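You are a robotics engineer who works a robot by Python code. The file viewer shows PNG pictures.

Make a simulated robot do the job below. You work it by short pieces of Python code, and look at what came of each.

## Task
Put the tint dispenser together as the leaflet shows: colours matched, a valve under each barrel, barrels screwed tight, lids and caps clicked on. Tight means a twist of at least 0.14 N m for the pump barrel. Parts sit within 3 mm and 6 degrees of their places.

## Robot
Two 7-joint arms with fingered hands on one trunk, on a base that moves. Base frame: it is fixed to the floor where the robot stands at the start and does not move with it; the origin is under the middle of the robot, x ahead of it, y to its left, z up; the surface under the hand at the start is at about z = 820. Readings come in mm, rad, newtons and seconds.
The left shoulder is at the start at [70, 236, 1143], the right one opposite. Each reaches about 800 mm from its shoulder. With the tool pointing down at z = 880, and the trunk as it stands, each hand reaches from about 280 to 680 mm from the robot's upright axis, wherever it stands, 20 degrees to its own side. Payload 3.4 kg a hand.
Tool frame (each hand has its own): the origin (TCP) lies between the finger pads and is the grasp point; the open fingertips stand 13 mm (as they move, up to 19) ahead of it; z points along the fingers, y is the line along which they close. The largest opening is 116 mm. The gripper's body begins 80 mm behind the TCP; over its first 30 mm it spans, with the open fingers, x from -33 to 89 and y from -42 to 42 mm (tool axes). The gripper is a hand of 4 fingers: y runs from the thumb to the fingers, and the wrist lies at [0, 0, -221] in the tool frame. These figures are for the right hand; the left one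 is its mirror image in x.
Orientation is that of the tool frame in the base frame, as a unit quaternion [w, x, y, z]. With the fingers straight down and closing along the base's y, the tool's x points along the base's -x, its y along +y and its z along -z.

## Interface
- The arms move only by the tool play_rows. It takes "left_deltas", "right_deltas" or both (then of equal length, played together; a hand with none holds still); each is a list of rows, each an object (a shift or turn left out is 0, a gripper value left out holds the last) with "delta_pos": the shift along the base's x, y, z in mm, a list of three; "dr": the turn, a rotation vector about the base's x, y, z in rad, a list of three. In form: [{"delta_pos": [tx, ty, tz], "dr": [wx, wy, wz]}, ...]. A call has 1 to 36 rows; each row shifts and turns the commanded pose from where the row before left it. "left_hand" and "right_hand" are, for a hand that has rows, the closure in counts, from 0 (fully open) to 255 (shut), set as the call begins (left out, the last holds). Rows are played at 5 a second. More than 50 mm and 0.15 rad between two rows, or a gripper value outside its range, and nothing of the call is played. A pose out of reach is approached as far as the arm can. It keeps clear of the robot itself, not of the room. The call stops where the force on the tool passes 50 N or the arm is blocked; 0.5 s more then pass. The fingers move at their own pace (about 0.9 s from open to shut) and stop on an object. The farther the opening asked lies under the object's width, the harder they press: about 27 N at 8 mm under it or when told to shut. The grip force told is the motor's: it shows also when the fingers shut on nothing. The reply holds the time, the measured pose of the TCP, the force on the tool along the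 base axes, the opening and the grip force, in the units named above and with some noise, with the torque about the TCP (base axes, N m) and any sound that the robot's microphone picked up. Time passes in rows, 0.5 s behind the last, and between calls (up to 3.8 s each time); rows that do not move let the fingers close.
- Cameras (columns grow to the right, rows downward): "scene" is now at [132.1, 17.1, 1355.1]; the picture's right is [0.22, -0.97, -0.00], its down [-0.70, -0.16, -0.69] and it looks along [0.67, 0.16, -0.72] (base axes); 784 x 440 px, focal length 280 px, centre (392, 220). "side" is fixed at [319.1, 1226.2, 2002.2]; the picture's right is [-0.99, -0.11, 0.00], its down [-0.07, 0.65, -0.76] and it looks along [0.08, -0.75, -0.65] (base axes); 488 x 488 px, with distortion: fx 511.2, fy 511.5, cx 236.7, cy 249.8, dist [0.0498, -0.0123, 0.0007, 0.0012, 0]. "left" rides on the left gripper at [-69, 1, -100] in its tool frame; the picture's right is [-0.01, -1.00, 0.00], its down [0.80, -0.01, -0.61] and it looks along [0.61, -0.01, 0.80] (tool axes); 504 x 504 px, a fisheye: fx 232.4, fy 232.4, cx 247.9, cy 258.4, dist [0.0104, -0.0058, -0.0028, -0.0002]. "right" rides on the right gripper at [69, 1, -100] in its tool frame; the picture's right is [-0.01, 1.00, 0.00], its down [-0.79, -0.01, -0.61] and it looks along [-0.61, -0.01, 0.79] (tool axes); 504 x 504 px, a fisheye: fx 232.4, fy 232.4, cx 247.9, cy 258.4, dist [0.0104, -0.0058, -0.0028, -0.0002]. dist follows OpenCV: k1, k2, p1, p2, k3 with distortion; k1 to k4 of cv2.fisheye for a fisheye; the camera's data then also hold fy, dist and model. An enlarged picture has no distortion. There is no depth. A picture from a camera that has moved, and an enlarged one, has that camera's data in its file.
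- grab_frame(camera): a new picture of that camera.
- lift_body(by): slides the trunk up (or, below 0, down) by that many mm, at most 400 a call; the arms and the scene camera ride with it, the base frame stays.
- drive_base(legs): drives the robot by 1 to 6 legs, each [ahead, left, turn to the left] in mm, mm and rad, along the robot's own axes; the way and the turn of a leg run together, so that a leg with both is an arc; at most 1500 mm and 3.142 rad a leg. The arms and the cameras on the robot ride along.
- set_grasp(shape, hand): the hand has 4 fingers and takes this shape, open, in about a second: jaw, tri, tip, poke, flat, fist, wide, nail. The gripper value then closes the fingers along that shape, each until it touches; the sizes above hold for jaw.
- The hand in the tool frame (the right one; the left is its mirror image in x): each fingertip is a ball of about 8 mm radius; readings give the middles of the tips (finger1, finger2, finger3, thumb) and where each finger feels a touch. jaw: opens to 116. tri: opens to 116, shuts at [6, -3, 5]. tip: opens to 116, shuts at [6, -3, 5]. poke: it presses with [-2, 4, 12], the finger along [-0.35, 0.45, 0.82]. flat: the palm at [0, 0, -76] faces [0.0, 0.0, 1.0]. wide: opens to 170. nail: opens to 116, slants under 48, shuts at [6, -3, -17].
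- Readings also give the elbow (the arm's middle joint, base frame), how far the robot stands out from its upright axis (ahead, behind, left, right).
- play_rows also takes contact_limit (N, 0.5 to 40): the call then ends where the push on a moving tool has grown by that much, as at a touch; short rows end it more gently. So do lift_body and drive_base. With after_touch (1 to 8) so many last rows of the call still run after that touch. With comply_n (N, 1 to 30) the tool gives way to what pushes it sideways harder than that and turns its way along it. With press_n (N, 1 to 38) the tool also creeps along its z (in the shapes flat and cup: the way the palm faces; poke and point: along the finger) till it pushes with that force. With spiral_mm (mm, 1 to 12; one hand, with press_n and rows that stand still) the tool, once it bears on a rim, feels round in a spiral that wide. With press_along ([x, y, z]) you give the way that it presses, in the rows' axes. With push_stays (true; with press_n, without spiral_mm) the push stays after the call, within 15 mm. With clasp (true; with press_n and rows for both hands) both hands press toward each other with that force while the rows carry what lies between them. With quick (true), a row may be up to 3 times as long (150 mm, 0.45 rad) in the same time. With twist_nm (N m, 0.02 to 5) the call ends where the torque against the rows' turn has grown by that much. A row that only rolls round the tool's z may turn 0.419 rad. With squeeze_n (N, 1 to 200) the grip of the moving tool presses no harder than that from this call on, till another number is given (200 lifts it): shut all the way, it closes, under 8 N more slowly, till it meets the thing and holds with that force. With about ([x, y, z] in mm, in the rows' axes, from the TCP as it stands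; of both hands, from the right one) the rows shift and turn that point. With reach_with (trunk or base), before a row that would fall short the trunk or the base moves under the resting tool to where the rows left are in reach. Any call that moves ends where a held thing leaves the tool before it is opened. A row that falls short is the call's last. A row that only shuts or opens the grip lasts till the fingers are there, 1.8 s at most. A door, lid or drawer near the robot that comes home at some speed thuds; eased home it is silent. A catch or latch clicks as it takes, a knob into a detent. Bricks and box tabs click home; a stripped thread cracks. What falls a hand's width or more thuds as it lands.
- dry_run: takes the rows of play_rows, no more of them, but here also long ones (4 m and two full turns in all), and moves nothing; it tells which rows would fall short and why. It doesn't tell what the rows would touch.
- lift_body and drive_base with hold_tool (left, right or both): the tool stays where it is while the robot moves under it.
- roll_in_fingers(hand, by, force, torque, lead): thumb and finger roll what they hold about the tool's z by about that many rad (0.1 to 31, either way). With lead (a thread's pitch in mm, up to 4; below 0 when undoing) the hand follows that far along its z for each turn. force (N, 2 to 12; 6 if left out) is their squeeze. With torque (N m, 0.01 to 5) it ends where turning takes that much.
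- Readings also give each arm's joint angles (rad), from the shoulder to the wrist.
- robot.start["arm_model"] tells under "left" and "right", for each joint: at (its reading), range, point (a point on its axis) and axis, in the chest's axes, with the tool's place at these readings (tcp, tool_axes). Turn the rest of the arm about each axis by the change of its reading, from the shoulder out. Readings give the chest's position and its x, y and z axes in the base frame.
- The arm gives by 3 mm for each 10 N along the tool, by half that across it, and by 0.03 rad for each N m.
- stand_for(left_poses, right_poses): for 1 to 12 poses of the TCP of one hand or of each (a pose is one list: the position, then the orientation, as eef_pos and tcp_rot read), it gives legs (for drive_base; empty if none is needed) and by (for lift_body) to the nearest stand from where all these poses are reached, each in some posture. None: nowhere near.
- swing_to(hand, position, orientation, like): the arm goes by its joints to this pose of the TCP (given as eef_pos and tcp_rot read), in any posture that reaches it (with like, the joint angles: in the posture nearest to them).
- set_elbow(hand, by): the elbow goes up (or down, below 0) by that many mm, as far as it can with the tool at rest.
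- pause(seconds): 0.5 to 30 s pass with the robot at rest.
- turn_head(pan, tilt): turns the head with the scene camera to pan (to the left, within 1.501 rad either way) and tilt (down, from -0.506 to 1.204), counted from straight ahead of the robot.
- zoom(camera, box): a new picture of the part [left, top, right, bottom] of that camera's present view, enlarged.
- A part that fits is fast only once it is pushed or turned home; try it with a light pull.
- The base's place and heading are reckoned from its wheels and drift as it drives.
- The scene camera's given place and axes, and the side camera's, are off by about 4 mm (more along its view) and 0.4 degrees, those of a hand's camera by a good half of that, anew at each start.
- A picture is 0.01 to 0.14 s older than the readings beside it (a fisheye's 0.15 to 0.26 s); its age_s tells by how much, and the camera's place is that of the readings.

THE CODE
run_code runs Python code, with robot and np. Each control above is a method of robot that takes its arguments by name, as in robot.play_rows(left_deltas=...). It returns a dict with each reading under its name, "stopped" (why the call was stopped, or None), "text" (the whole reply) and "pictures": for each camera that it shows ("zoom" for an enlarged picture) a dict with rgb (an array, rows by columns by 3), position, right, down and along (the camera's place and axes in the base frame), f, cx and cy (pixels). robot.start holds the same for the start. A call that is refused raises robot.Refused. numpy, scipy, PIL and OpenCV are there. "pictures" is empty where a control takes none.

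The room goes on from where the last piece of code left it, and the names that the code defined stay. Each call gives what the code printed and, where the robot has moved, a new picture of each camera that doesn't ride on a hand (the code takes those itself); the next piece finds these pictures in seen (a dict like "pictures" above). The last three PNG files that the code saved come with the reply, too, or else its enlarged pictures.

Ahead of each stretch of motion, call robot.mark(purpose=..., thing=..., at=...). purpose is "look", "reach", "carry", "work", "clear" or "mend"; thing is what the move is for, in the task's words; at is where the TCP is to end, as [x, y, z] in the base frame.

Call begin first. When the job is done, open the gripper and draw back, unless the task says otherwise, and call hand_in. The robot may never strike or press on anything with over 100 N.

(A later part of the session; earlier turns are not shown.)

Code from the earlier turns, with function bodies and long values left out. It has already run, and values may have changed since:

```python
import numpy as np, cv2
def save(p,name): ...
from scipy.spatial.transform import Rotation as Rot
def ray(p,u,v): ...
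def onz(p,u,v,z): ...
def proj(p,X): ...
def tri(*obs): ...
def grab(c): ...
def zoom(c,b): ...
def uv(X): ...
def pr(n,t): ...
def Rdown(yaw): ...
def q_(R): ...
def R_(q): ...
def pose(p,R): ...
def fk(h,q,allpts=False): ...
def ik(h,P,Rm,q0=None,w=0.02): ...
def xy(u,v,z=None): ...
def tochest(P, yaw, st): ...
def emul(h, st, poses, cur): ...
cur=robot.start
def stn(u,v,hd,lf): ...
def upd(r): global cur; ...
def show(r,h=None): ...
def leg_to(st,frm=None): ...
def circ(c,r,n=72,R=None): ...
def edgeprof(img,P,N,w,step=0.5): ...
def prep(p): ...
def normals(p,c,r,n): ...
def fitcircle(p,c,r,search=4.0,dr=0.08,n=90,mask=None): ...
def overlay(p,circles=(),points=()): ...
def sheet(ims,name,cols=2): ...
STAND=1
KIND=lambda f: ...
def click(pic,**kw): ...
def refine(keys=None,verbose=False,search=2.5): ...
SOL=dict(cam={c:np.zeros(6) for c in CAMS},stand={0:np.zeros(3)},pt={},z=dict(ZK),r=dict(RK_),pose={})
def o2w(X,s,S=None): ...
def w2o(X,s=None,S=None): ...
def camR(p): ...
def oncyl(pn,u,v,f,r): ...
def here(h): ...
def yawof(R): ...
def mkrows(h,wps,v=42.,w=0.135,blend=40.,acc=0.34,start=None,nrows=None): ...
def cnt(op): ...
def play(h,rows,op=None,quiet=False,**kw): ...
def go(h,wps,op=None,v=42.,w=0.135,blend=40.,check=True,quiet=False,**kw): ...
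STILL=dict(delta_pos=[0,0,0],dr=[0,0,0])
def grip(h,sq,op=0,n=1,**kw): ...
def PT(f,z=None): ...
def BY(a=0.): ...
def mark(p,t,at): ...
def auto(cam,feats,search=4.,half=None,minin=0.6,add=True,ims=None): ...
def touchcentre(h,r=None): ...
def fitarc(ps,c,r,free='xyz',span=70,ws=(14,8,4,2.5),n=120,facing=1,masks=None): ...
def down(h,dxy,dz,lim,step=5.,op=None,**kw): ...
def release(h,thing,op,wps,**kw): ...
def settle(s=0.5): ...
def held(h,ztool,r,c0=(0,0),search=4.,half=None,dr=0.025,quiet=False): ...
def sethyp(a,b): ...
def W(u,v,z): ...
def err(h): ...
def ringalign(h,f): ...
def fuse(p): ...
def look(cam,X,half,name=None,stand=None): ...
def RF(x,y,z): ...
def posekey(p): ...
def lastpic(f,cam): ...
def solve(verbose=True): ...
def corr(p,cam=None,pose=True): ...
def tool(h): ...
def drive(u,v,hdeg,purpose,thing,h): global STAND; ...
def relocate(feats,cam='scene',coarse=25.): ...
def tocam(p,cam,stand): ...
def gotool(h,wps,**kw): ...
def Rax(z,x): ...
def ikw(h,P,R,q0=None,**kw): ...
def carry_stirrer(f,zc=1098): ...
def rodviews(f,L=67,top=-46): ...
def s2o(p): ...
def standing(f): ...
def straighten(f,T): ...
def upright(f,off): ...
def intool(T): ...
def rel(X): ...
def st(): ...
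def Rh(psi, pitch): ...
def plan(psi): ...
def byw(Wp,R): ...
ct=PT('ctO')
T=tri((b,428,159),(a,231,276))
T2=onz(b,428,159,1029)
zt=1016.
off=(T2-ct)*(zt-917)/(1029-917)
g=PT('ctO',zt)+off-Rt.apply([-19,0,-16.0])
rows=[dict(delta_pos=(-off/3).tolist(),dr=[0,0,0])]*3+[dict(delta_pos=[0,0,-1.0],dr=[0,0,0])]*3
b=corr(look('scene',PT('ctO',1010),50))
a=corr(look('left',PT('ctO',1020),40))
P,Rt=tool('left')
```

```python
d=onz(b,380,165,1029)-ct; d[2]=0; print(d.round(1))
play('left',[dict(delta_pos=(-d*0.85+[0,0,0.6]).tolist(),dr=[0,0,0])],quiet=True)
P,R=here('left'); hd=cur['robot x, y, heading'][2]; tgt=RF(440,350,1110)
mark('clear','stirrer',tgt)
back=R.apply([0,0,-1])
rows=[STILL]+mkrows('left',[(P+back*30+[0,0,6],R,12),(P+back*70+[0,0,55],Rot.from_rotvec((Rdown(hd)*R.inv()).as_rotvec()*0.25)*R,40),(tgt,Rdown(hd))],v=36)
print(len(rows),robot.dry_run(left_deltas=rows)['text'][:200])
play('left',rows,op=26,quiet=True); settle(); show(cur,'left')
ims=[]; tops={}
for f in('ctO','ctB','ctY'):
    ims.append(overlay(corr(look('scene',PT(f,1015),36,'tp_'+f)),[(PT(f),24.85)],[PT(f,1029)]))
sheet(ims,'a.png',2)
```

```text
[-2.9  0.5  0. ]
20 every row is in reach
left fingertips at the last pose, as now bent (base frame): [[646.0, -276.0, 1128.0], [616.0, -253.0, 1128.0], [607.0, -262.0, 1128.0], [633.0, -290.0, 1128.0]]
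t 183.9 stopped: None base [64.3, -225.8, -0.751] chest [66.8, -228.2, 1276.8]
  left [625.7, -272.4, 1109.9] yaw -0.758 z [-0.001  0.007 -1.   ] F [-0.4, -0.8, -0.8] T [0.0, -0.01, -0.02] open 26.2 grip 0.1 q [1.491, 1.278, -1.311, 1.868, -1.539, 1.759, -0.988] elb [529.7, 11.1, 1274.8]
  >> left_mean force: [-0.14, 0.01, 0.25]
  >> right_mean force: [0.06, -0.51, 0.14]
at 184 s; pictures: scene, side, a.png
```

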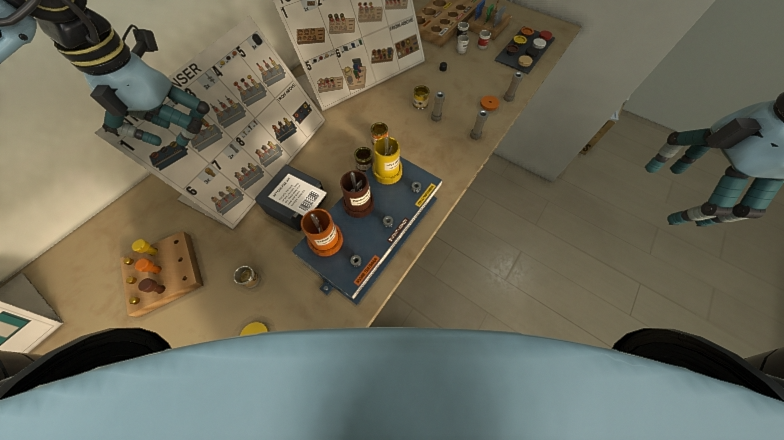

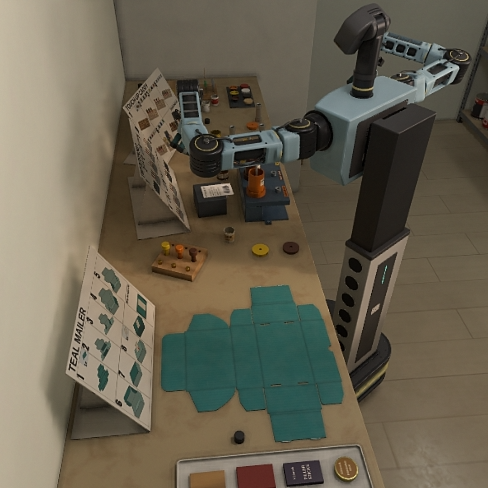

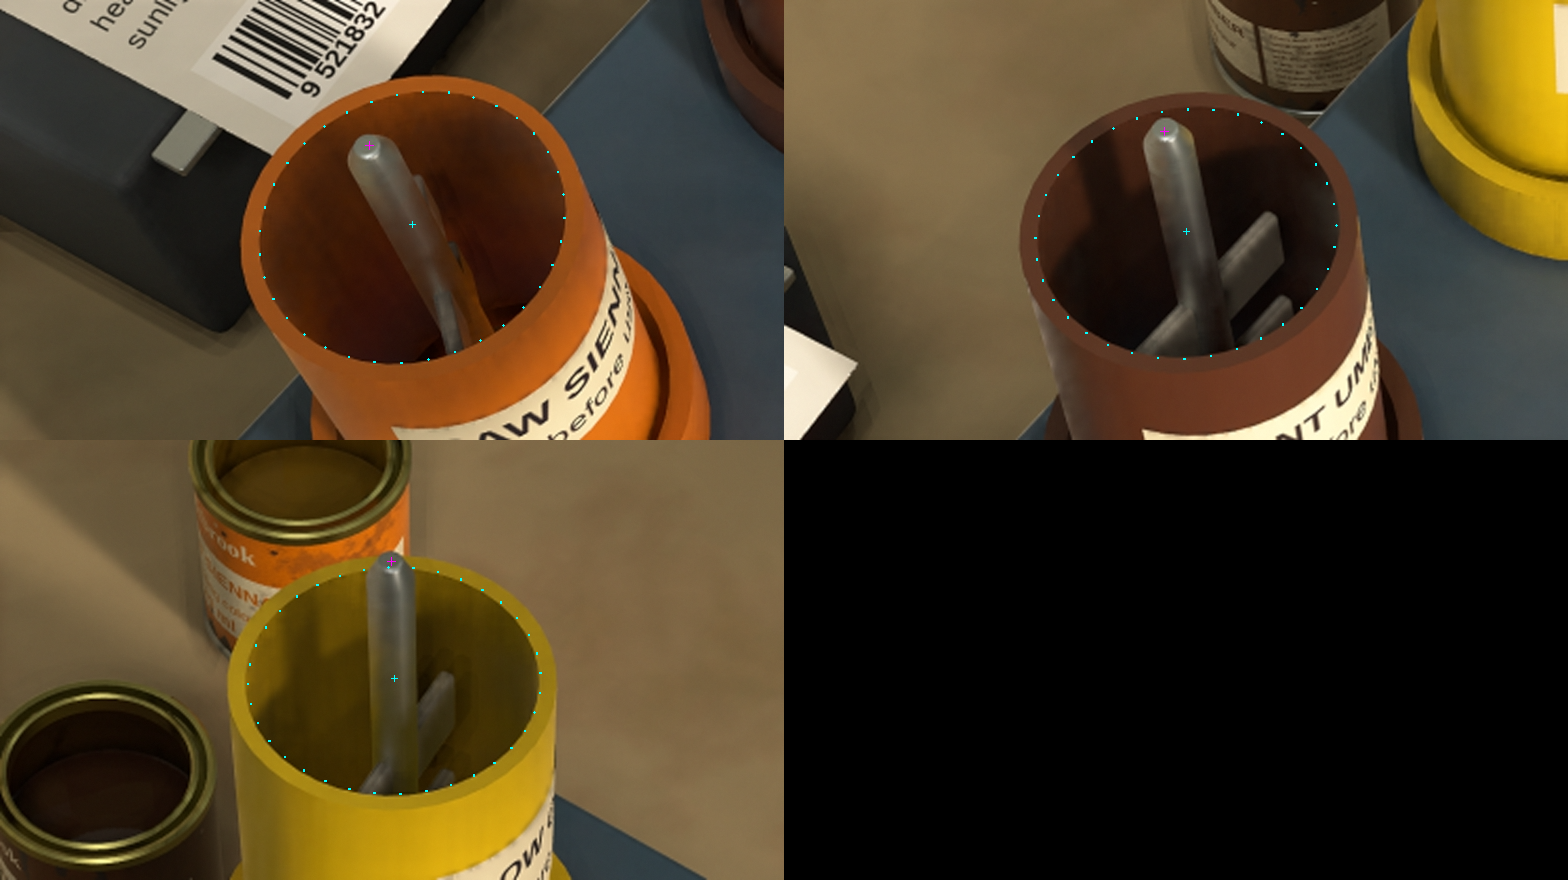

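```python
mark('reach','yellow lid',PT('lidY',838))
upd(robot.set_grasp(shape='jaw',hand='left'))
drive(-50,-620,10,'reach','yellow lid','left'); show(cur)
relocate(['ctO','ctB','ctY','lidY','lidB'])
ims=auto('scene',['ctO','ctB','ctY','spO','spB','spY','lidY','lidB','lidO'],minin=0.7)
ims=auto('left',['lidY','lidB'],minin=0.8)
e=solve()
c=look('side',SOL['pt']['lidB']-[0,0,8],50); save(c,'a.png')
```

```text
leg [  90.76  -407.124    1.123] aim [ 7.61330e+01 -6.21159e+02  3.72000e-01] got [79.1, -617.1, 0.373] None
t 188.6 stopped: None base [79.1, -617.1, 0.373] chest [80.6, -616.5, 1278.2]
  left [360.5, -132.5, 1110.7] yaw 0.366 z [-0.004  0.001 -1.   ] F [-0.1, -0.3, -0.7] T [0.0, -0.02, 0.01] open 114.6 grip 0.0 q [1.491, 1.279, -1.311, 1.869, -1.539, 1.758, -0.99] elb [63.9, -95.7, 1276.3]
  right [533.0, -874.1, 1129.2] yaw 1.885 z [-0.002  0.004 -1.   ] F [0.1, 0.8, -0.6] T [0.01, 0.02, -0.03] open 69.5 grip 0.0 q [1.328, 1.772, -1.1, 2.192, -1.393, 1.728, 0.51] elb [305.6, -1075.9, 1295.8]
  >> left_mean force: [-0.07, -0.22, 0.58]
  >> right_mean force: [0.21, -0.04, 0.04]
coarse ctO [-4.4  3.1  0. ] 24.9 0.98
coarse ctB [-2.  3.  0.] 24.9 1.0
coarse ctY [0.3 4.7 0. ] 24.9 1.0
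coarse lidY [-9.6  2.1  0. ] 28.9 0.99
coarse lidB [-9.3 -0.2  0. ] 28.9 0.97
stand [ -3.36362109   8.06496331 -10.14898388] [ 0.   0.   0.  -0.6 -0.1  0.6  0.1 -0.  -0.1 -0.  -0.4]
scene ctO shift [-0.1 -0.1] r 24.91 rms 0.22 inl 0.99
scene ctB shift [ 0.  -0.7] r 24.91 rms 0.23 inl 1.00
scene ctY shift [-0.1  0.5] r 24.89 rms 0.17 inl 1.00
scene spO shift [-0.2 -0.1] r 10.52 rms 0.33 inl 0.93
scene spB shift [-0.2 -0.1] r 10.52 rms 0.40 inl 0.91
scene spY shift [-0.2 -0.2] r 10.53 rms 0.42 inl 0.90
scene lidY shift [ 0.  -0.1] r 28.94 rms 0.22 inl 0.98
scene lidB shift [-0.1 -0.1] r 28.91 rms 0.23 inl 0.98
scene lidO shift [-0.5 -0.5] r 28.97 rms 0.24 inl 0.99
left lidY shift [-1.4  0.2] r 29.03 rms 0.33 inl 0.98
left lidB shift [-1.6  0.2] r 28.99 rms 0.27 inl 0.96
scene [0.06 3.38 3.63] [-0.251  0.036 -0.018] sd [0.53 0.79 0.94 0.3  0.37 0.3 ] med res 0.23
left [ 3.17 -1.43 -1.8 ] [-0.341 -0.051 -0.056] sd [0.47 0.78 1.05 0.89 0.73 0.64] med res 0.10
right [ 0.35  0.74 -2.72] [-0.072  0.15   0.266] sd [0.35 0.78 1.03 0.77 0.54 0.5 ] med res 0.09
stands {1: [-3.87, 5.2, -0.57], 2: [-2.86, 3.45, 0.14], 3: [-2.96, 7.97, -1.14]}
z {'ring': 930.8, 'sp': 926.3, 'can': 911.2, 'lid': 836.9, 'bar': 905.9, 'v': 859.2, 'pl': 892.6, 'st': 940.6, 'cap': 840.0, 'ct': 1001.0, 'h': 850.2}
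touch res [[0.1, 0.4], [-0.4, -0.1]] pose rms [0.43 0.31 0.25 0.22 0.18 0.14]
at 189 s; pictures: scene, side, a.png
```

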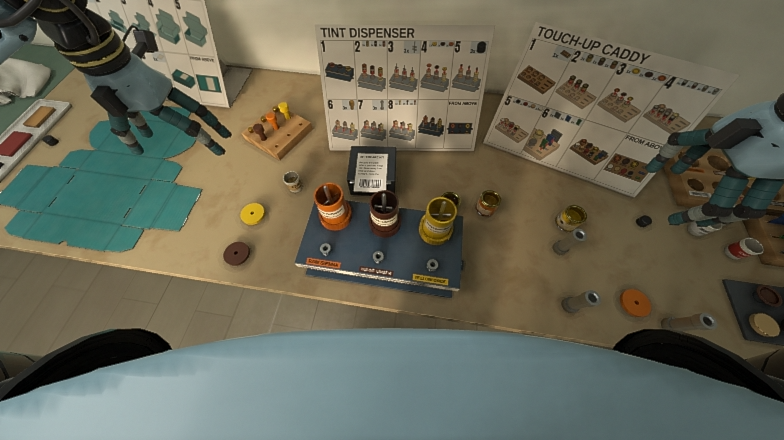

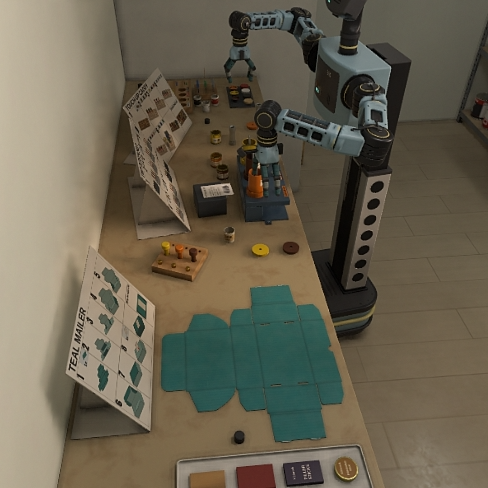

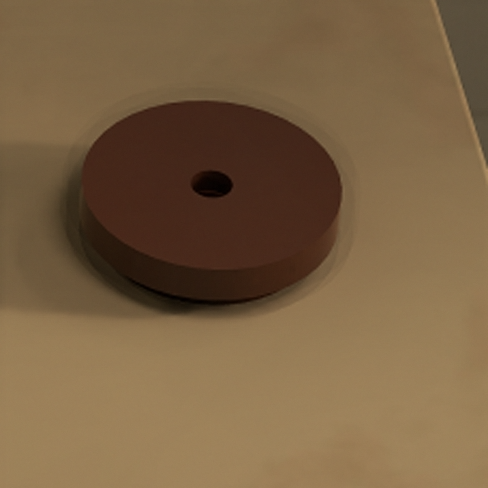

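```python
def measure(cam,f,z=None,r=None,X=None,search=3.):
    X=PT(f,z) if X is None else X; r=r or SOL['r'][KIND(f)]; q=corr(look(cam,X,max(1.5*r,r+12)))
    c,rr,rms,inl=fitcircle(q,X,r,search=search,dr=0.025); return c,rr,inl,q
CT={}
for f in('ctO','ctB','ctY'):
    c,rr,inl,q=measure('scene',f); CT[f]=c; print(f,(c-PT(f)).round(1),inl)
def picklid(h,f,name,yaw,via=None):
    g=PT(f,837.3); R=Rdown(yaw); mark('reach',name,g)
    gotool(h,(via or [])+[(g+[0,0,60],R,35),(g,R)],op=74,quiet=True); settle()
    P,Rt=tool(h); print('lid in tool',Rt.inv().apply(PT(f)-P).round(1))
    grip(h,22,quiet=True); print(cur[h+'_opening'],cur[h+'_finger_force'],cur.get(h+'_touch'),touchcentre(h).round(1))
    P,Rt=tool(h); t,im=held(h,P[2]-SOL['z']['lid'],29.0); return t
t=picklid('left','lidY','yellow lid',BY())
def carrylid(h,f,name,t,yaw,via):
    R=Rdown(yaw); g=CT[f].copy(); g[2]=1029+6+16; g-=R.apply(t); P,R0_=tool(h)
    mark('carry',name,g-[0,0,42])
    gotool(h,[(P+[0,0,70],R0_,60)]+via+[(g+[0,0,22],R,18),(g,R)],v=40,quiet=True); settle(); show(cur,h)
def lidcheck(h,f,t):
    P,Rt=tool(h); X=P+Rt.apply(t)
    c1,r1,i1,q1=measure(h,None,X=X,r=29.0); c2,r2,i2,q2=measure('scene',None,X=X,r=29.0,search=4)
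    T=tri((q1,*proj(q1,c1)[0]),(q2,*proj(q2,c2)[0]))
    print('hand',(c1-CT[f]).round(1),round(i1,2),'scene',(c2-CT[f]).round(1),round(i2,2),round(r2,2),'both',(T[0]-CT[f]).round(1),T[1],'tilt',Rt.apply([0,0,1]).round(3))
    sheet([overlay(q1,[(c1,r1),(CT[f],28)]),overlay(q2,[(c2,r2),(CT[f],28)])],'a.png'); return c1,c2,T[0]
carrylid('left','ctY','yellow lid',t,BY(),[(W(335,-300,1072),None,70)])
c1,c2,T=lidcheck('left','ctY',t)
```

```text
ctO [-0.  0.  0.] 0.9888888888888889
ctB [ 0.1 -0.3  0. ] 1.0
ctY [0.  0.5 0. ] 1.0
lid in tool [-1.1 -1.1  0.4]
39.7 16.8 [[-15.7, 25.4, 3.8], [15.7, 25.1, 4.0], [16.4, -19.8, 4.0], [-16.9, -21.2, 4.6]] [-0.7  2.  28. ]
held [-0.8   1.45  0.31] r 29.08 rms 0.40 inl 0.81
t 199.0 stopped: None base [79.1, -617.1, 0.373] chest [82.1, -618.1, 1274.9]
  left [455.8, -571.3, 1051.4] yaw 0.214 z [-0.     0.004 -1.   ] F [0.7, -0.3, -1.1] T [0.0, -0.02, 0.02] open 37.9 grip 14.8 q [1.471, 0.005, -1.491, 1.604, -1.67, 1.655, -0.14] elb [321.4, -299.3, 1249.6]
  >> left_mean force: [-0.04, 0.04, -0.21]
  >> left_touch: [[-15.4, 26.0, 5.1], [16.4, 24.4, 4.6], [15.7, -20.1, 3.7], [-16.9, -20.4, 4.8]]
  >> right_mean force: [-0.12, -0.56, 0.13]
hand [ 0.4  0.7 49.2] 0.66 scene [ 1.   0.1 49.2] 0.56 28.97 both [ 0.7  0.4 49.6] [0.3, 0.3] tilt [ 0.001  0.004 -1.   ]
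at 199 s; pictures: scene, side, a.png
```

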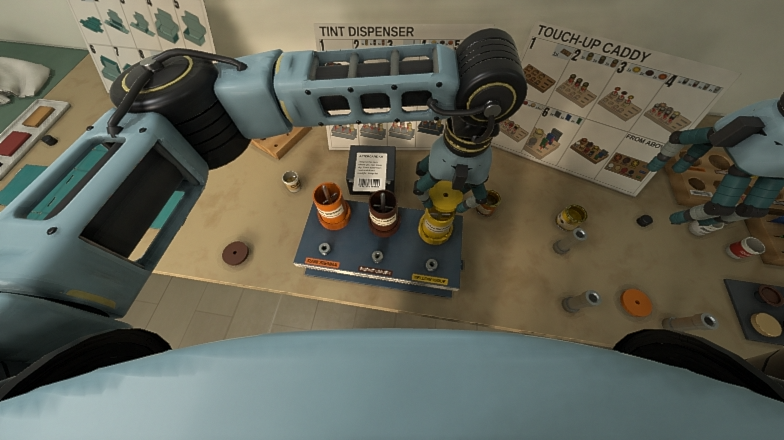

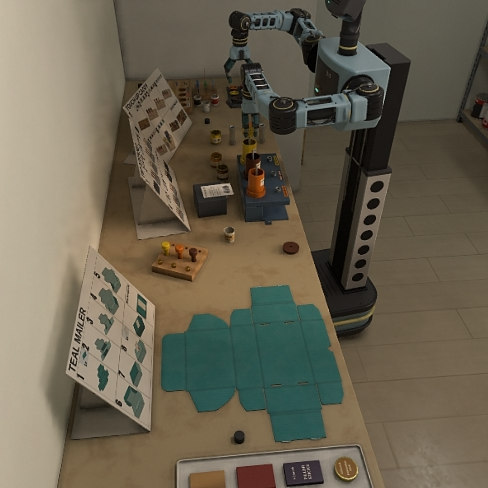

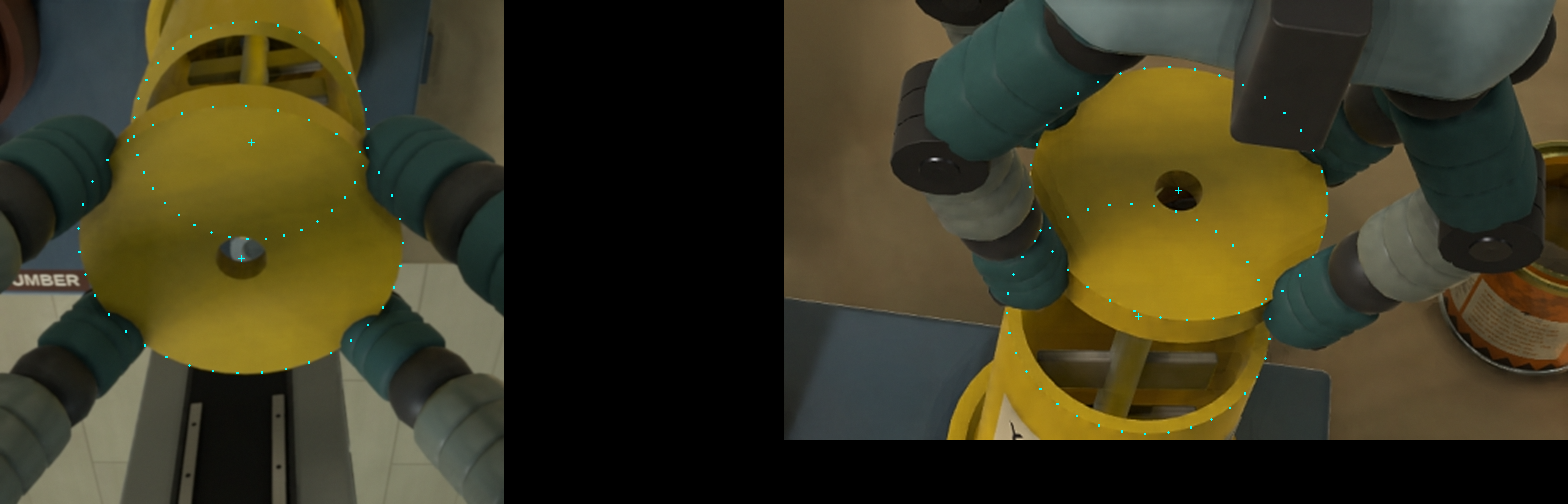

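```python
P,R=here('left'); mark('carry','yellow lid',P+[0,0,-42])
down('left',[-0.7,-0.4],-45,5); settle(); 
P,Rt=tool('left'); print('lid top z',(P+Rt.apply(t)-CT['ctY']).round(1))
b=corr(look('scene',PT('ctY',1005),50)); a=corr(look('left',PT('ctY',1005),45)); X=CT['ctY']+[0,0,8]
sheet([overlay(a,[(X,29)]),overlay(b,[(X,29)])],'a.png')
```

```text
t 201.6 stopped: stopped in row 9 (left hand): the force on the tool changed by as much as was asked; the commanded pose now lies on the row's line, as far along as the tool got base [79.1, -617.1, 0.373] chest [82.1, -618.1, 1274.8]
  left [454.2, -572.3, 1010.6] yaw 0.214 z [-0.     0.004 -1.   ] F [-1.0, 0.7, 0.4] T [-0.02, 0.05, 0.02] open 37.9 grip 18.7 q [1.415, 0.007, -1.559, 1.592, -1.73, 1.588, -0.147] elb [321.1, -298.8, 1233.7]
  >> left_touch: [[-15.8, 25.9, 5.5], [15.8, 25.0, 4.0], [15.6, -19.9, 4.6], [-16.4, -21.1, 4.7]]
  >> left joints allow a turn about the tool's z of: [2.793, -3.316]
  >> stopped in row 9 (left hand): the force on the tool changed by as much as was asked; the commanded pose now lies on the row's line, as far along as the tool got
lid top z [-1.  -1.3  9.3]
at 202 s; pictures: scene, side, a.png
```

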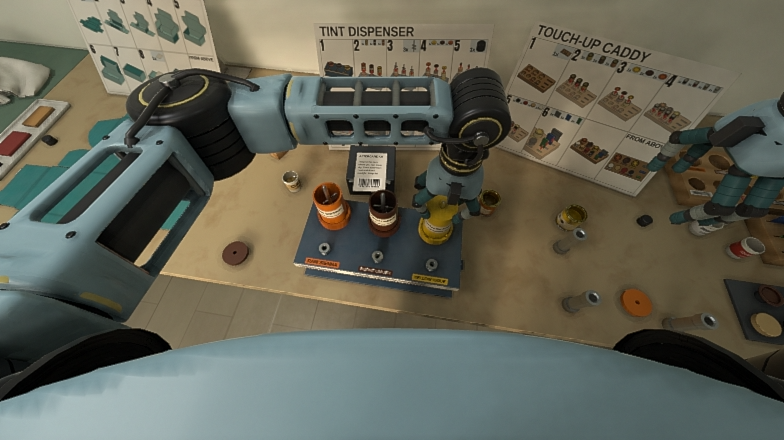

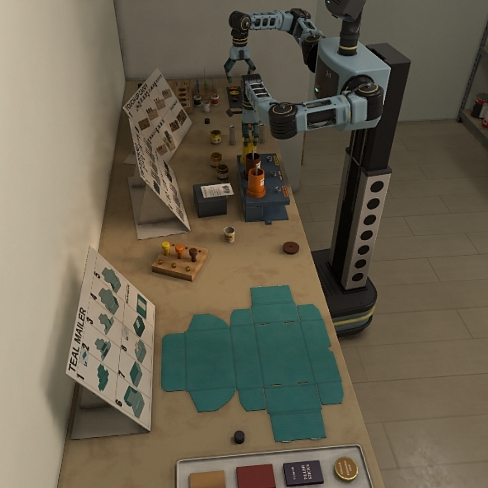

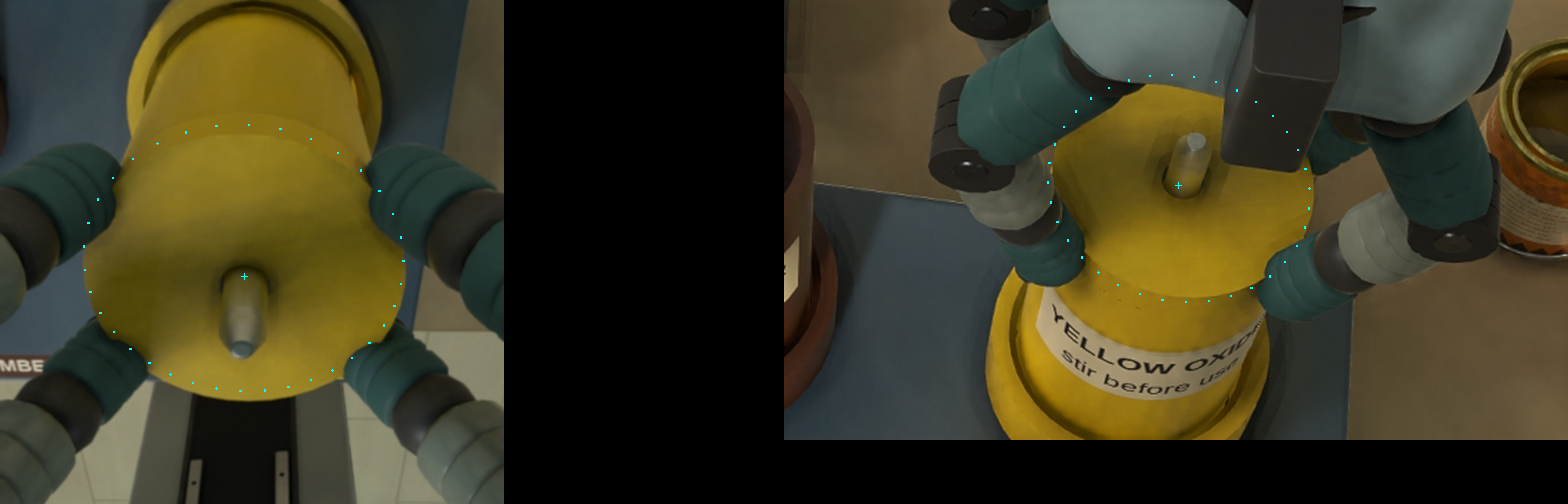

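```python
P,R=here('left'); mark('work','yellow lid',P+[0,0,-2])
play('left',[STILL]*6,press_n=14,squeeze_n=200); print(cur['left_fingertips'])
```

```text
t 204.0 stopped: None base [79.1, -617.1, 0.373] chest [79.7, -618.8, 1275.1]
  left [455.1, -572.1, 1009.2] yaw 0.214 z [ 0.001  0.006 -1.   ] F [0.4, 1.3, 14.9] T [0.09, 0.02, -0.06] open 38.0 grip 27.5 q [1.412, 0.003, -1.564, 1.585, -1.733, 1.583, -0.15] elb [318.6, -300.8, 1233.6]
  >> left_mean force: [0.01, 0.88, 11.62]
  >> left_touch: [[-16.5, 25.7, 3.9], [16.6, 24.7, 4.3], [15.7, -18.8, 3.8], [-17.9, -21.1, 4.3]]
  >> right_mean force: [0.13, -0.08, 0.26]
  >> left joints allow a turn about the tool's z of: [2.793, -3.316]
  >> heard: snap
[[-18.4, 30.9, 4.1], [19.2, 28.7, 3.6], [19.0, -23.5, 4.4], [-18.8, -24.7, 4.4]]
at 204 s; pictures: scene, side
```

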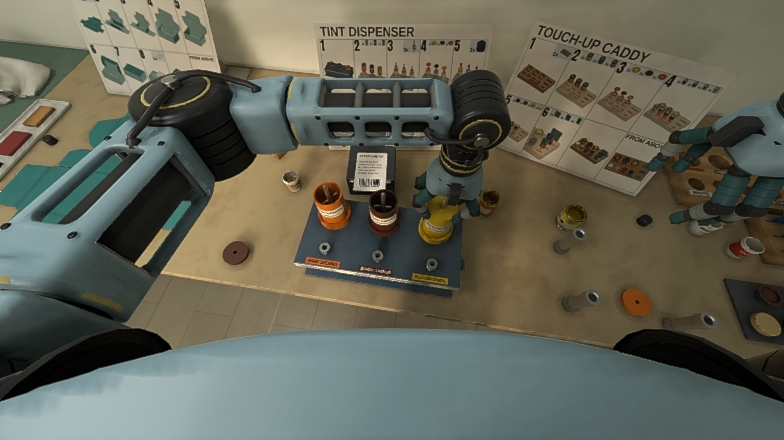

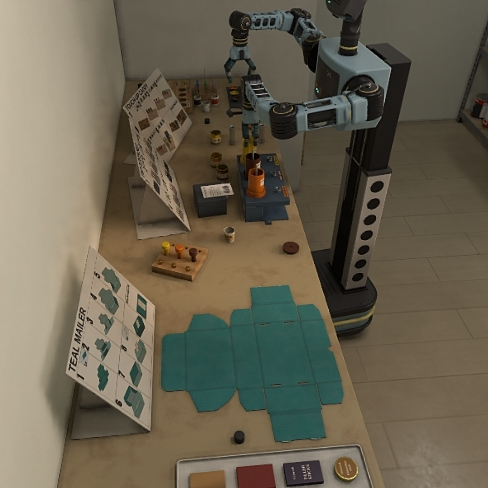

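```python
settle(); P0,_=here('left'); print(P0,cur['left_wrist_force'])
X=PT('ctY',965); b0=corr(look('scene',X,55)); c0=look('side',o2w(PT('ctY',985),STAND),55)
mark('work','yellow lid',P0+[0,0,4])
play('left',[dict(delta_pos=[0,0,2],dr=[0,0,0])]*4,contact_limit=25,quiet=True) if False else None
n=int(round(max(0,cur['left_wrist_force'][2])*0.3+3.5)); play('left',[dict(delta_pos=[0,0,n/4],dr=[0,0,0])]*4,quiet=True); settle(); show(cur,'left')
b1=corr(look('scene',X,55)); c1=look('side',o2w(PT('ctY',985),STAND),55)
sheet([b0,b1],'a.png'); sheet([c0,c1],'b.png')
```

```text
[ 455.1 -572.1 1009.2] [-0.3, 0.6, 14.8]
t 206.5 stopped: None base [79.1, -617.1, 0.373] chest [81.9, -619.1, 1275.4]
  left [454.5, -572.7, 1012.0] yaw 0.214 z [ 0.    -0.002 -1.   ] F [-0.9, 0.6, -1.0] T [0.03, 0.05, -0.03] open 38.8 grip 18.8 q [1.417, 0.01, -1.557, 1.595, -1.728, 1.585, -0.148] elb [319.0, -297.6, 1234.6]
  >> left_mean force: [0.05, 0.49, -0.91]
  >> left_touch: [[-15.6, 25.9, 4.5], [16.2, 25.5, 4.2], [16.5, -19.9, 3.4], [-16.6, -20.6, 3.9]]
  >> right_mean force: [-0.38, 0.14, -0.21]
at 206 s; pictures: scene, side, a.png, b.png
```

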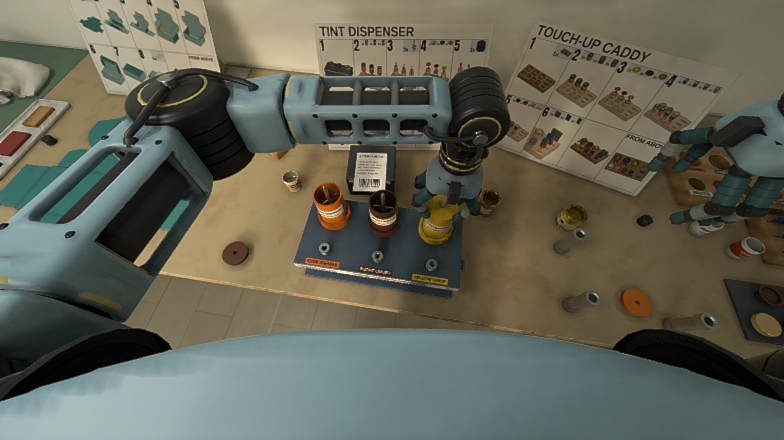

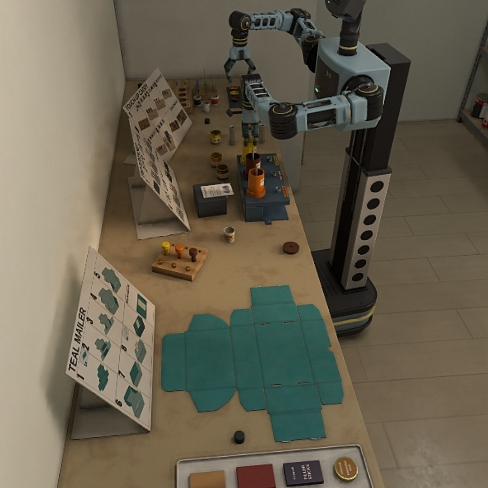

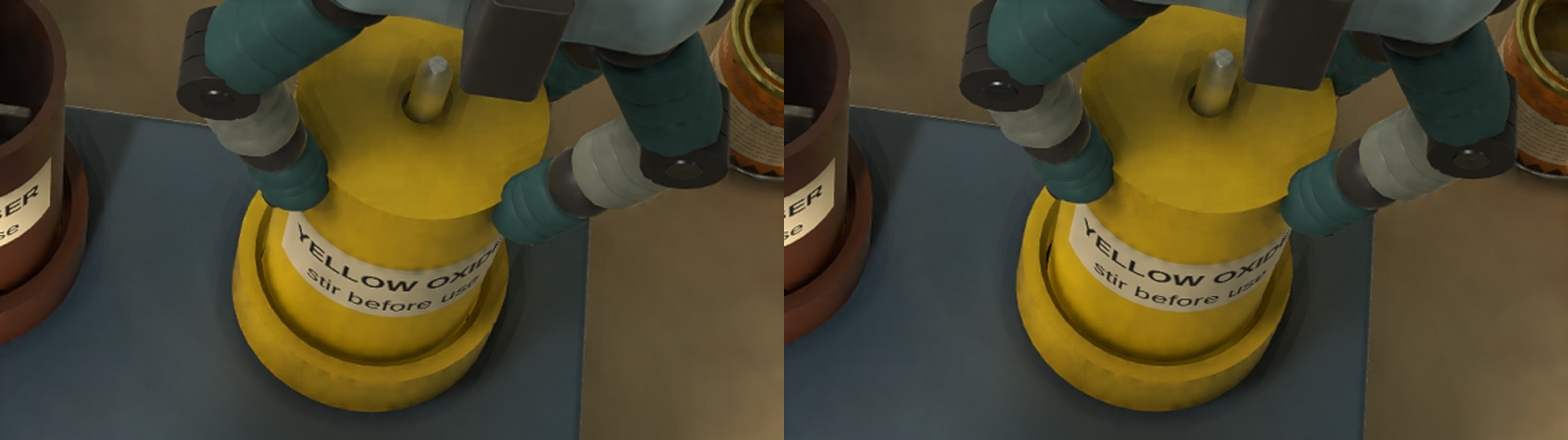

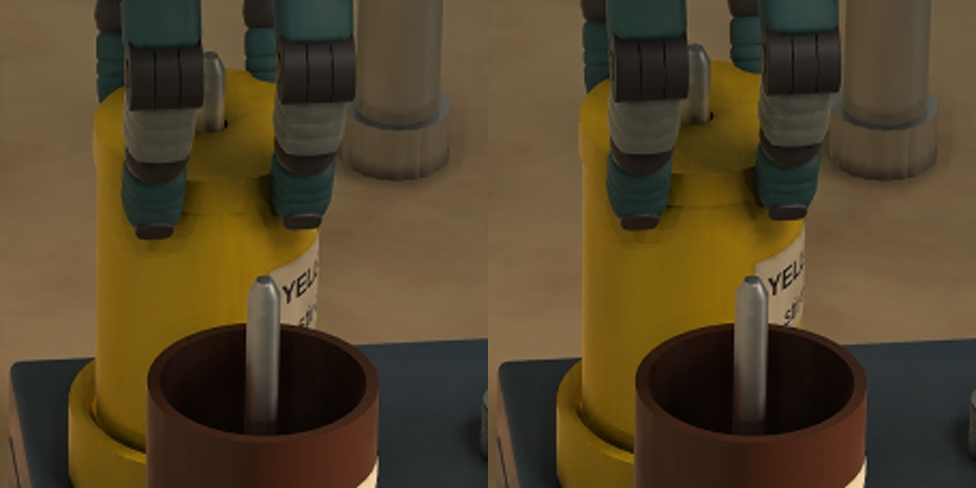

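```python
play('left',[dict(delta_pos=[0,0,-1.7],dr=[0,0,0])]*2,quiet=True); print(cur['left_eef_pos'],cur['left_wrist_force'])
P,R=here('left'); release('left','yellow lid',72,[(P+[0,0,50],R)],v=34)
P,_=tool('left')
t=picklid('left','lidB','brown lid',BY(0.1),via=[(W(290,-330,1065),Rdown(BY(0.1)),80)])
c,rr,inl,q=measure('scene','ctB'); CT['ctB']=c; print((c-PT('ctB')).round(1),inl)
carrylid('left','ctB','brown lid',t,BY(),[(W(270,-290,1072),Rdown(BY(0.05)),70)])
c1,c2,T=lidcheck('left','ctB',t)
```

```text
[455.5, -572.3, 1010.4] [0.0, -0.2, 1.7]
lid in tool [-2.   1.6 -0.6]
40.3 21.6 [[-16.6, 24.3, 5.0], [15.7, 23.5, 3.7], [16.0, -21.9, 3.1], [-17.6, -23.0, 3.8]] [-1.3  0.5 28.4]
held [-1.56  0.81 -0.67] r 28.88 rms 0.43 inl 0.79
[ 0.2 -0.3  0. ] 1.0
t 222.4 stopped: None base [79.1, -617.1, 0.373] chest [82.0, -618.1, 1274.2]
  left [431.2, -463.3, 1050.7] yaw 0.224 z [-0.004 -0.004 -1.   ] F [-0.2, 0.1, 0.7] T [-0.04, 0.01, 0.0] open 40.0 grip 15.4 q [1.45, 0.401, -1.461, 1.902, -1.651, 1.662, -0.229] elb [271.6, -201.1, 1245.5]
  >> left_mean force: [0.0, -0.14, -0.39]
  >> left_touch: [[-16.9, 24.8, 3.8], [15.3, 23.1, 3.5], [17.5, -21.0, 3.8], [-17.1, -23.1, 3.8]]
  >> right_mean force: [0.16, -0.55, 0.0]
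hand [ 0.9  1.2 50. ] 0.66 scene [ 1.3  1.4 50. ] 0.62 28.88 both [ 1.1  1.3 50.3] [0.0, 0.0] tilt [-0.004 -0.004 -1.   ]
at 222 s; pictures: scene, side, a.png
```

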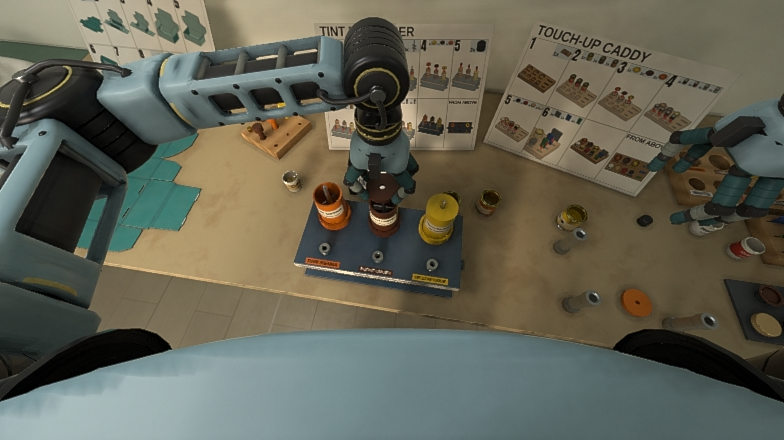

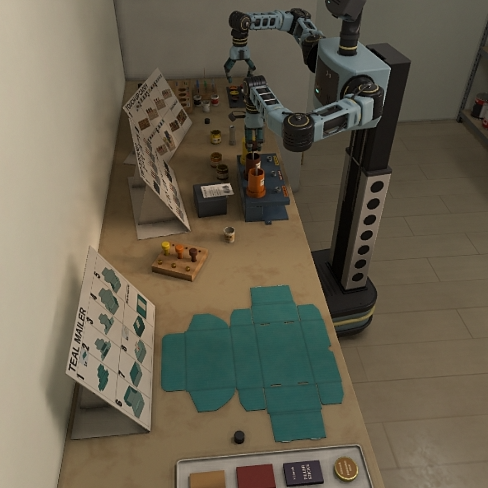

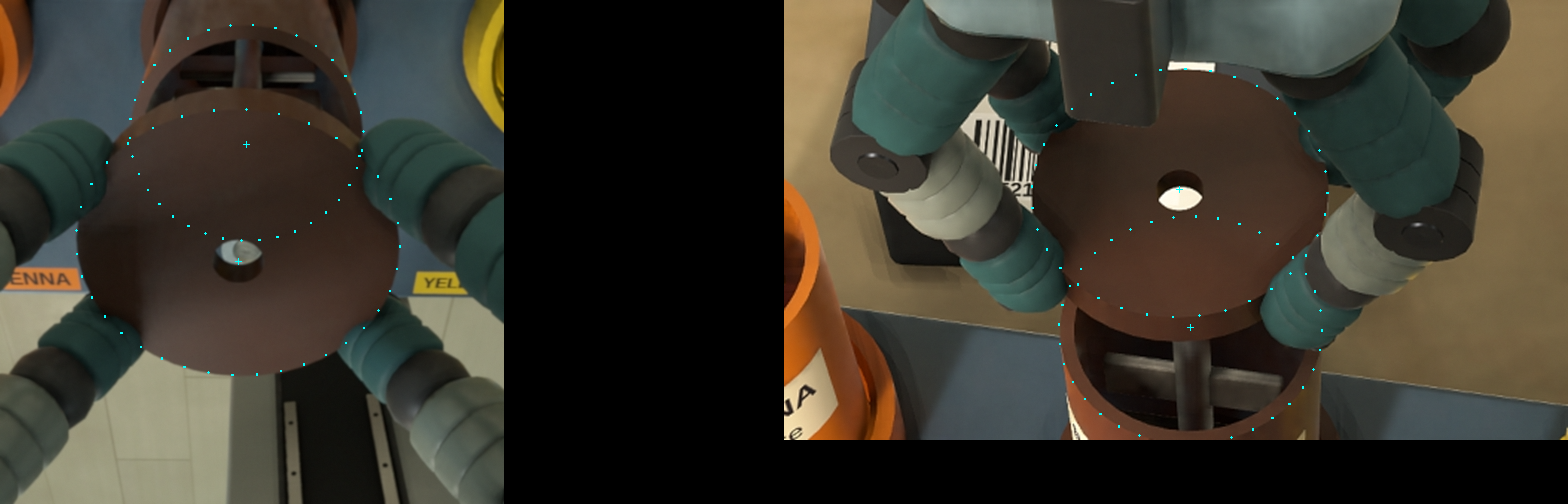

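```python
def seatlid(h,f,name,t,T):
    d=T-CT[f]; P,R=here(h); mark('carry',name,P-d+[0,0,9])
    r=down(h,-d[:2],-(d[2]-8)-3,5,quiet=True); P,Rt=tool(h); z=(P+Rt.apply(t)-CT[f]); print('stop',r['stopped'] is not None,'lid top',z.round(1))
    if z[2]>12: return False
    mark('work',name,here(h)[0]+[0,0,-2])
    r=play(h,[STILL]*6,press_n=14,squeeze_n=200); return 'snap' in r['text']
ok=seatlid('left','ctB','brown lid',t,T); print(ok)
```

```text
stop True lid top [-0.4  0.4  9.6]
t 227.1 stopped: None base [79.1, -617.1, 0.373] chest [80.0, -618.0, 1275.2]
  left [430.2, -464.9, 1008.2] yaw 0.224 z [-0.002 -0.004 -1.   ] F [0.7, 1.6, 14.6] T [0.04, 0.02, 0.01] open 40.0 grip 26.9 q [1.386, 0.4, -1.531, 1.89, -1.74, 1.592, -0.236] elb [267.4, -205.1, 1227.7]
  >> left_mean force: [0.55, 1.23, 11.49]
  >> left_touch: [[-17.5, 24.5, 4.4], [16.2, 21.8, 4.1], [16.7, -22.1, 3.3], [-16.9, -23.0, 4.0]]
  >> right_mean force: [-0.08, -0.09, -0.03]
  >> left joints allow a turn about the tool's z of: [2.793, -3.316]
  >> heard: snap
True
at 227 s; pictures: scene, side
```

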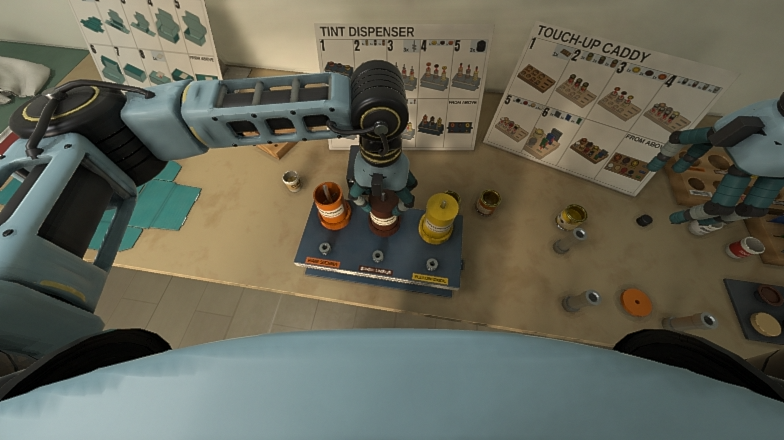

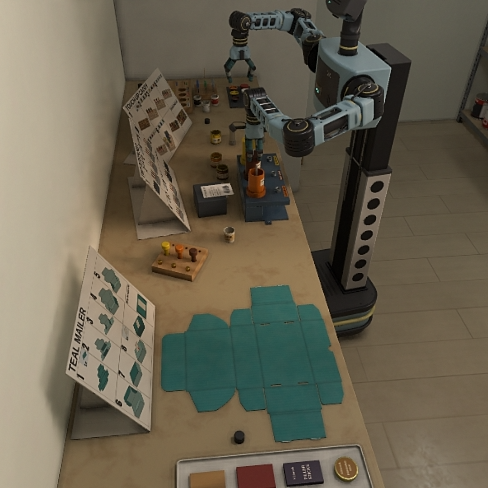

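```python
def letgo(h,name,op,wps,**kw):
    f=max(0,cur[h+'_wrist_force'][2]); mark('clear',name,wps[-1][0])
    rows=[dict(delta_pos=[0,0,f*0.3],dr=[0,0,0])]+mkrows(h,wps,**kw); return play(h,rows,op,quiet=True)
P,R=here('left'); hd=cur['robot x, y, heading'][2]
letgo('left','brown lid',72,[(P+[0,0,65],R,25),(RF(400,340,1100),Rdown(hd))],v=38); show(cur,'left')
t=picklid('right','lidO','orange lid',1.8)
c,rr,inl,q=measure('scene','ctO'); CT['ctO']=c; print((c-PT('ctO')).round(1),inl)
P,_=tool('right')
carrylid('right','ctO','orange lid',t,BY(np.pi/2),[(np.r_[P[:2]+[25,25],990],None,50),(W(370,-830,1072),Rdown(1.8),90)])
c1,c2,T=lidcheck('right','ctO',t)
```

```text
t 231.2 stopped: None base [79.1, -617.1, 0.373] chest [80.5, -616.8, 1274.8]
  left [326.8, -155.6, 1099.0] yaw 0.366 z [-0.002 -0.    -1.   ] F [0.4, -0.1, -0.4] T [0.01, 0.02, 0.0] open 71.1 grip 0.1 q [1.417, 1.396, -1.255, 2.059, -1.518, 1.728, -0.916] elb [34.1, -96.3, 1270.4]
  >> left joints allow a turn about the tool's z of: [2.094, -3.84]
lid in tool [ 0.4 -0.7 -0.1]
39.7 22.1 [[16.0, 22.3, 4.1], [-16.1, 25.1, 4.2], [-16.2, -23.7, 4.1], [17.2, -21.2, 3.3]] [-1.6  0.4 28.4]
held [-1.77  0.08 -0.09] r 28.83 rms 0.53 inl 0.79
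[ 0.1 -0.1  0. ] 0.9777777777777777
t 243.0 stopped: None base [79.1, -617.1, 0.373] chest [80.7, -614.1, 1274.6]
  right [407.8, -358.7, 1053.7] yaw 1.789 z [-0.004  0.001 -1.   ] F [0.0, -0.7, -0.1] T [0.0, -0.01, 0.02] open 39.1 grip 21.8 q [1.438, -0.105, -1.428, 1.372, -1.731, 1.693, 1.613] elb [459.0, -662.9, 1242.1]
  >> left_mean force: [-0.42, -0.34, 0.23]
  >> right_mean force: [0.26, -0.16, -0.37]
  >> right_touch: [[15.8, 21.3, 4.0], [-16.4, 24.1, 4.6], [-16.1, -24.4, 3.9], [16.5, -22.0, 4.1]]
hand [-0.2 -0.3 52.5] 0.72 scene [ 0.5 -1.3 52.5] 0.69 28.84 both [-0.1 -1.5 53.7] [0.3, 0.3] tilt [-0.004  0.001 -1.   ]
at 243 s; pictures: scene, side, a.png
```

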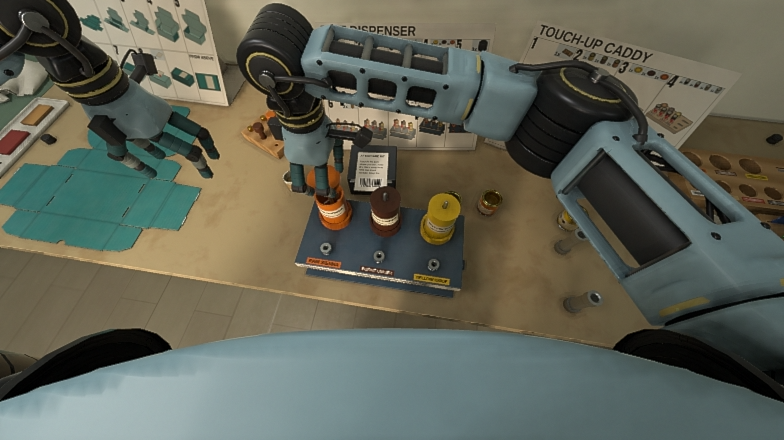

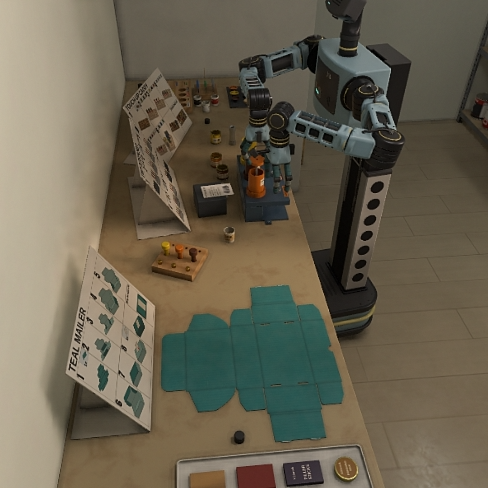

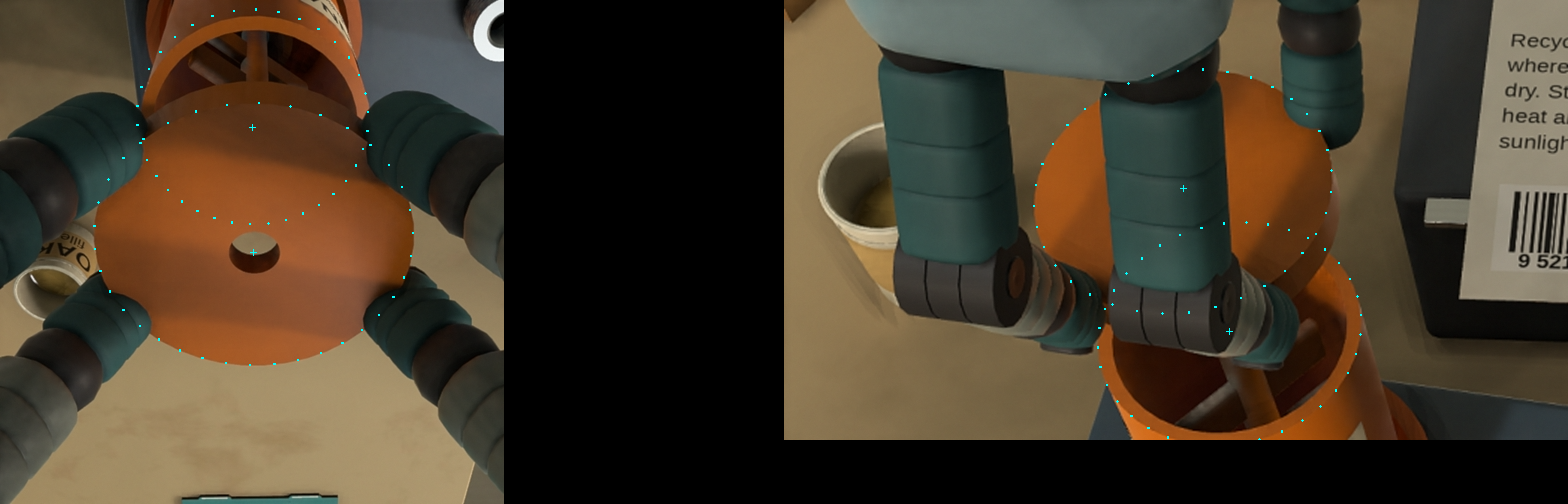

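```python
ok=seatlid('right','ctO','orange lid',t,T); print(ok)
```

```text
stop True lid top [ 1.   1.4 10.2]
t 247.6 stopped: None base [79.1, -617.2, 0.373] chest [79.1, -616.3, 1274.1]
  right [409.1, -356.7, 1008.3] yaw 1.789 z [-0.001  0.006 -1.   ] F [-0.9, -2.0, 12.2] T [0.02, 0.02, 0.01] open 39.1 grip 27.1 q [1.374, -0.108, -1.496, 1.342, -1.784, 1.613, 1.592] elb [455.7, -664.0, 1223.0]
  >> left_mean force: [0.03, 0.05, -0.23]
  >> right_mean force: [-1.31, -0.41, 10.52]
  >> right_touch: [[15.6, 20.6, 4.6], [-15.3, 24.0, 4.1], [-17.1, -24.8, 4.3], [17.0, -22.5, 4.3]]
  >> right joints allow a turn about the tool's z of: [1.396, -4.538]
  >> heard: snap
True
at 248 s; pictures: scene, side
```

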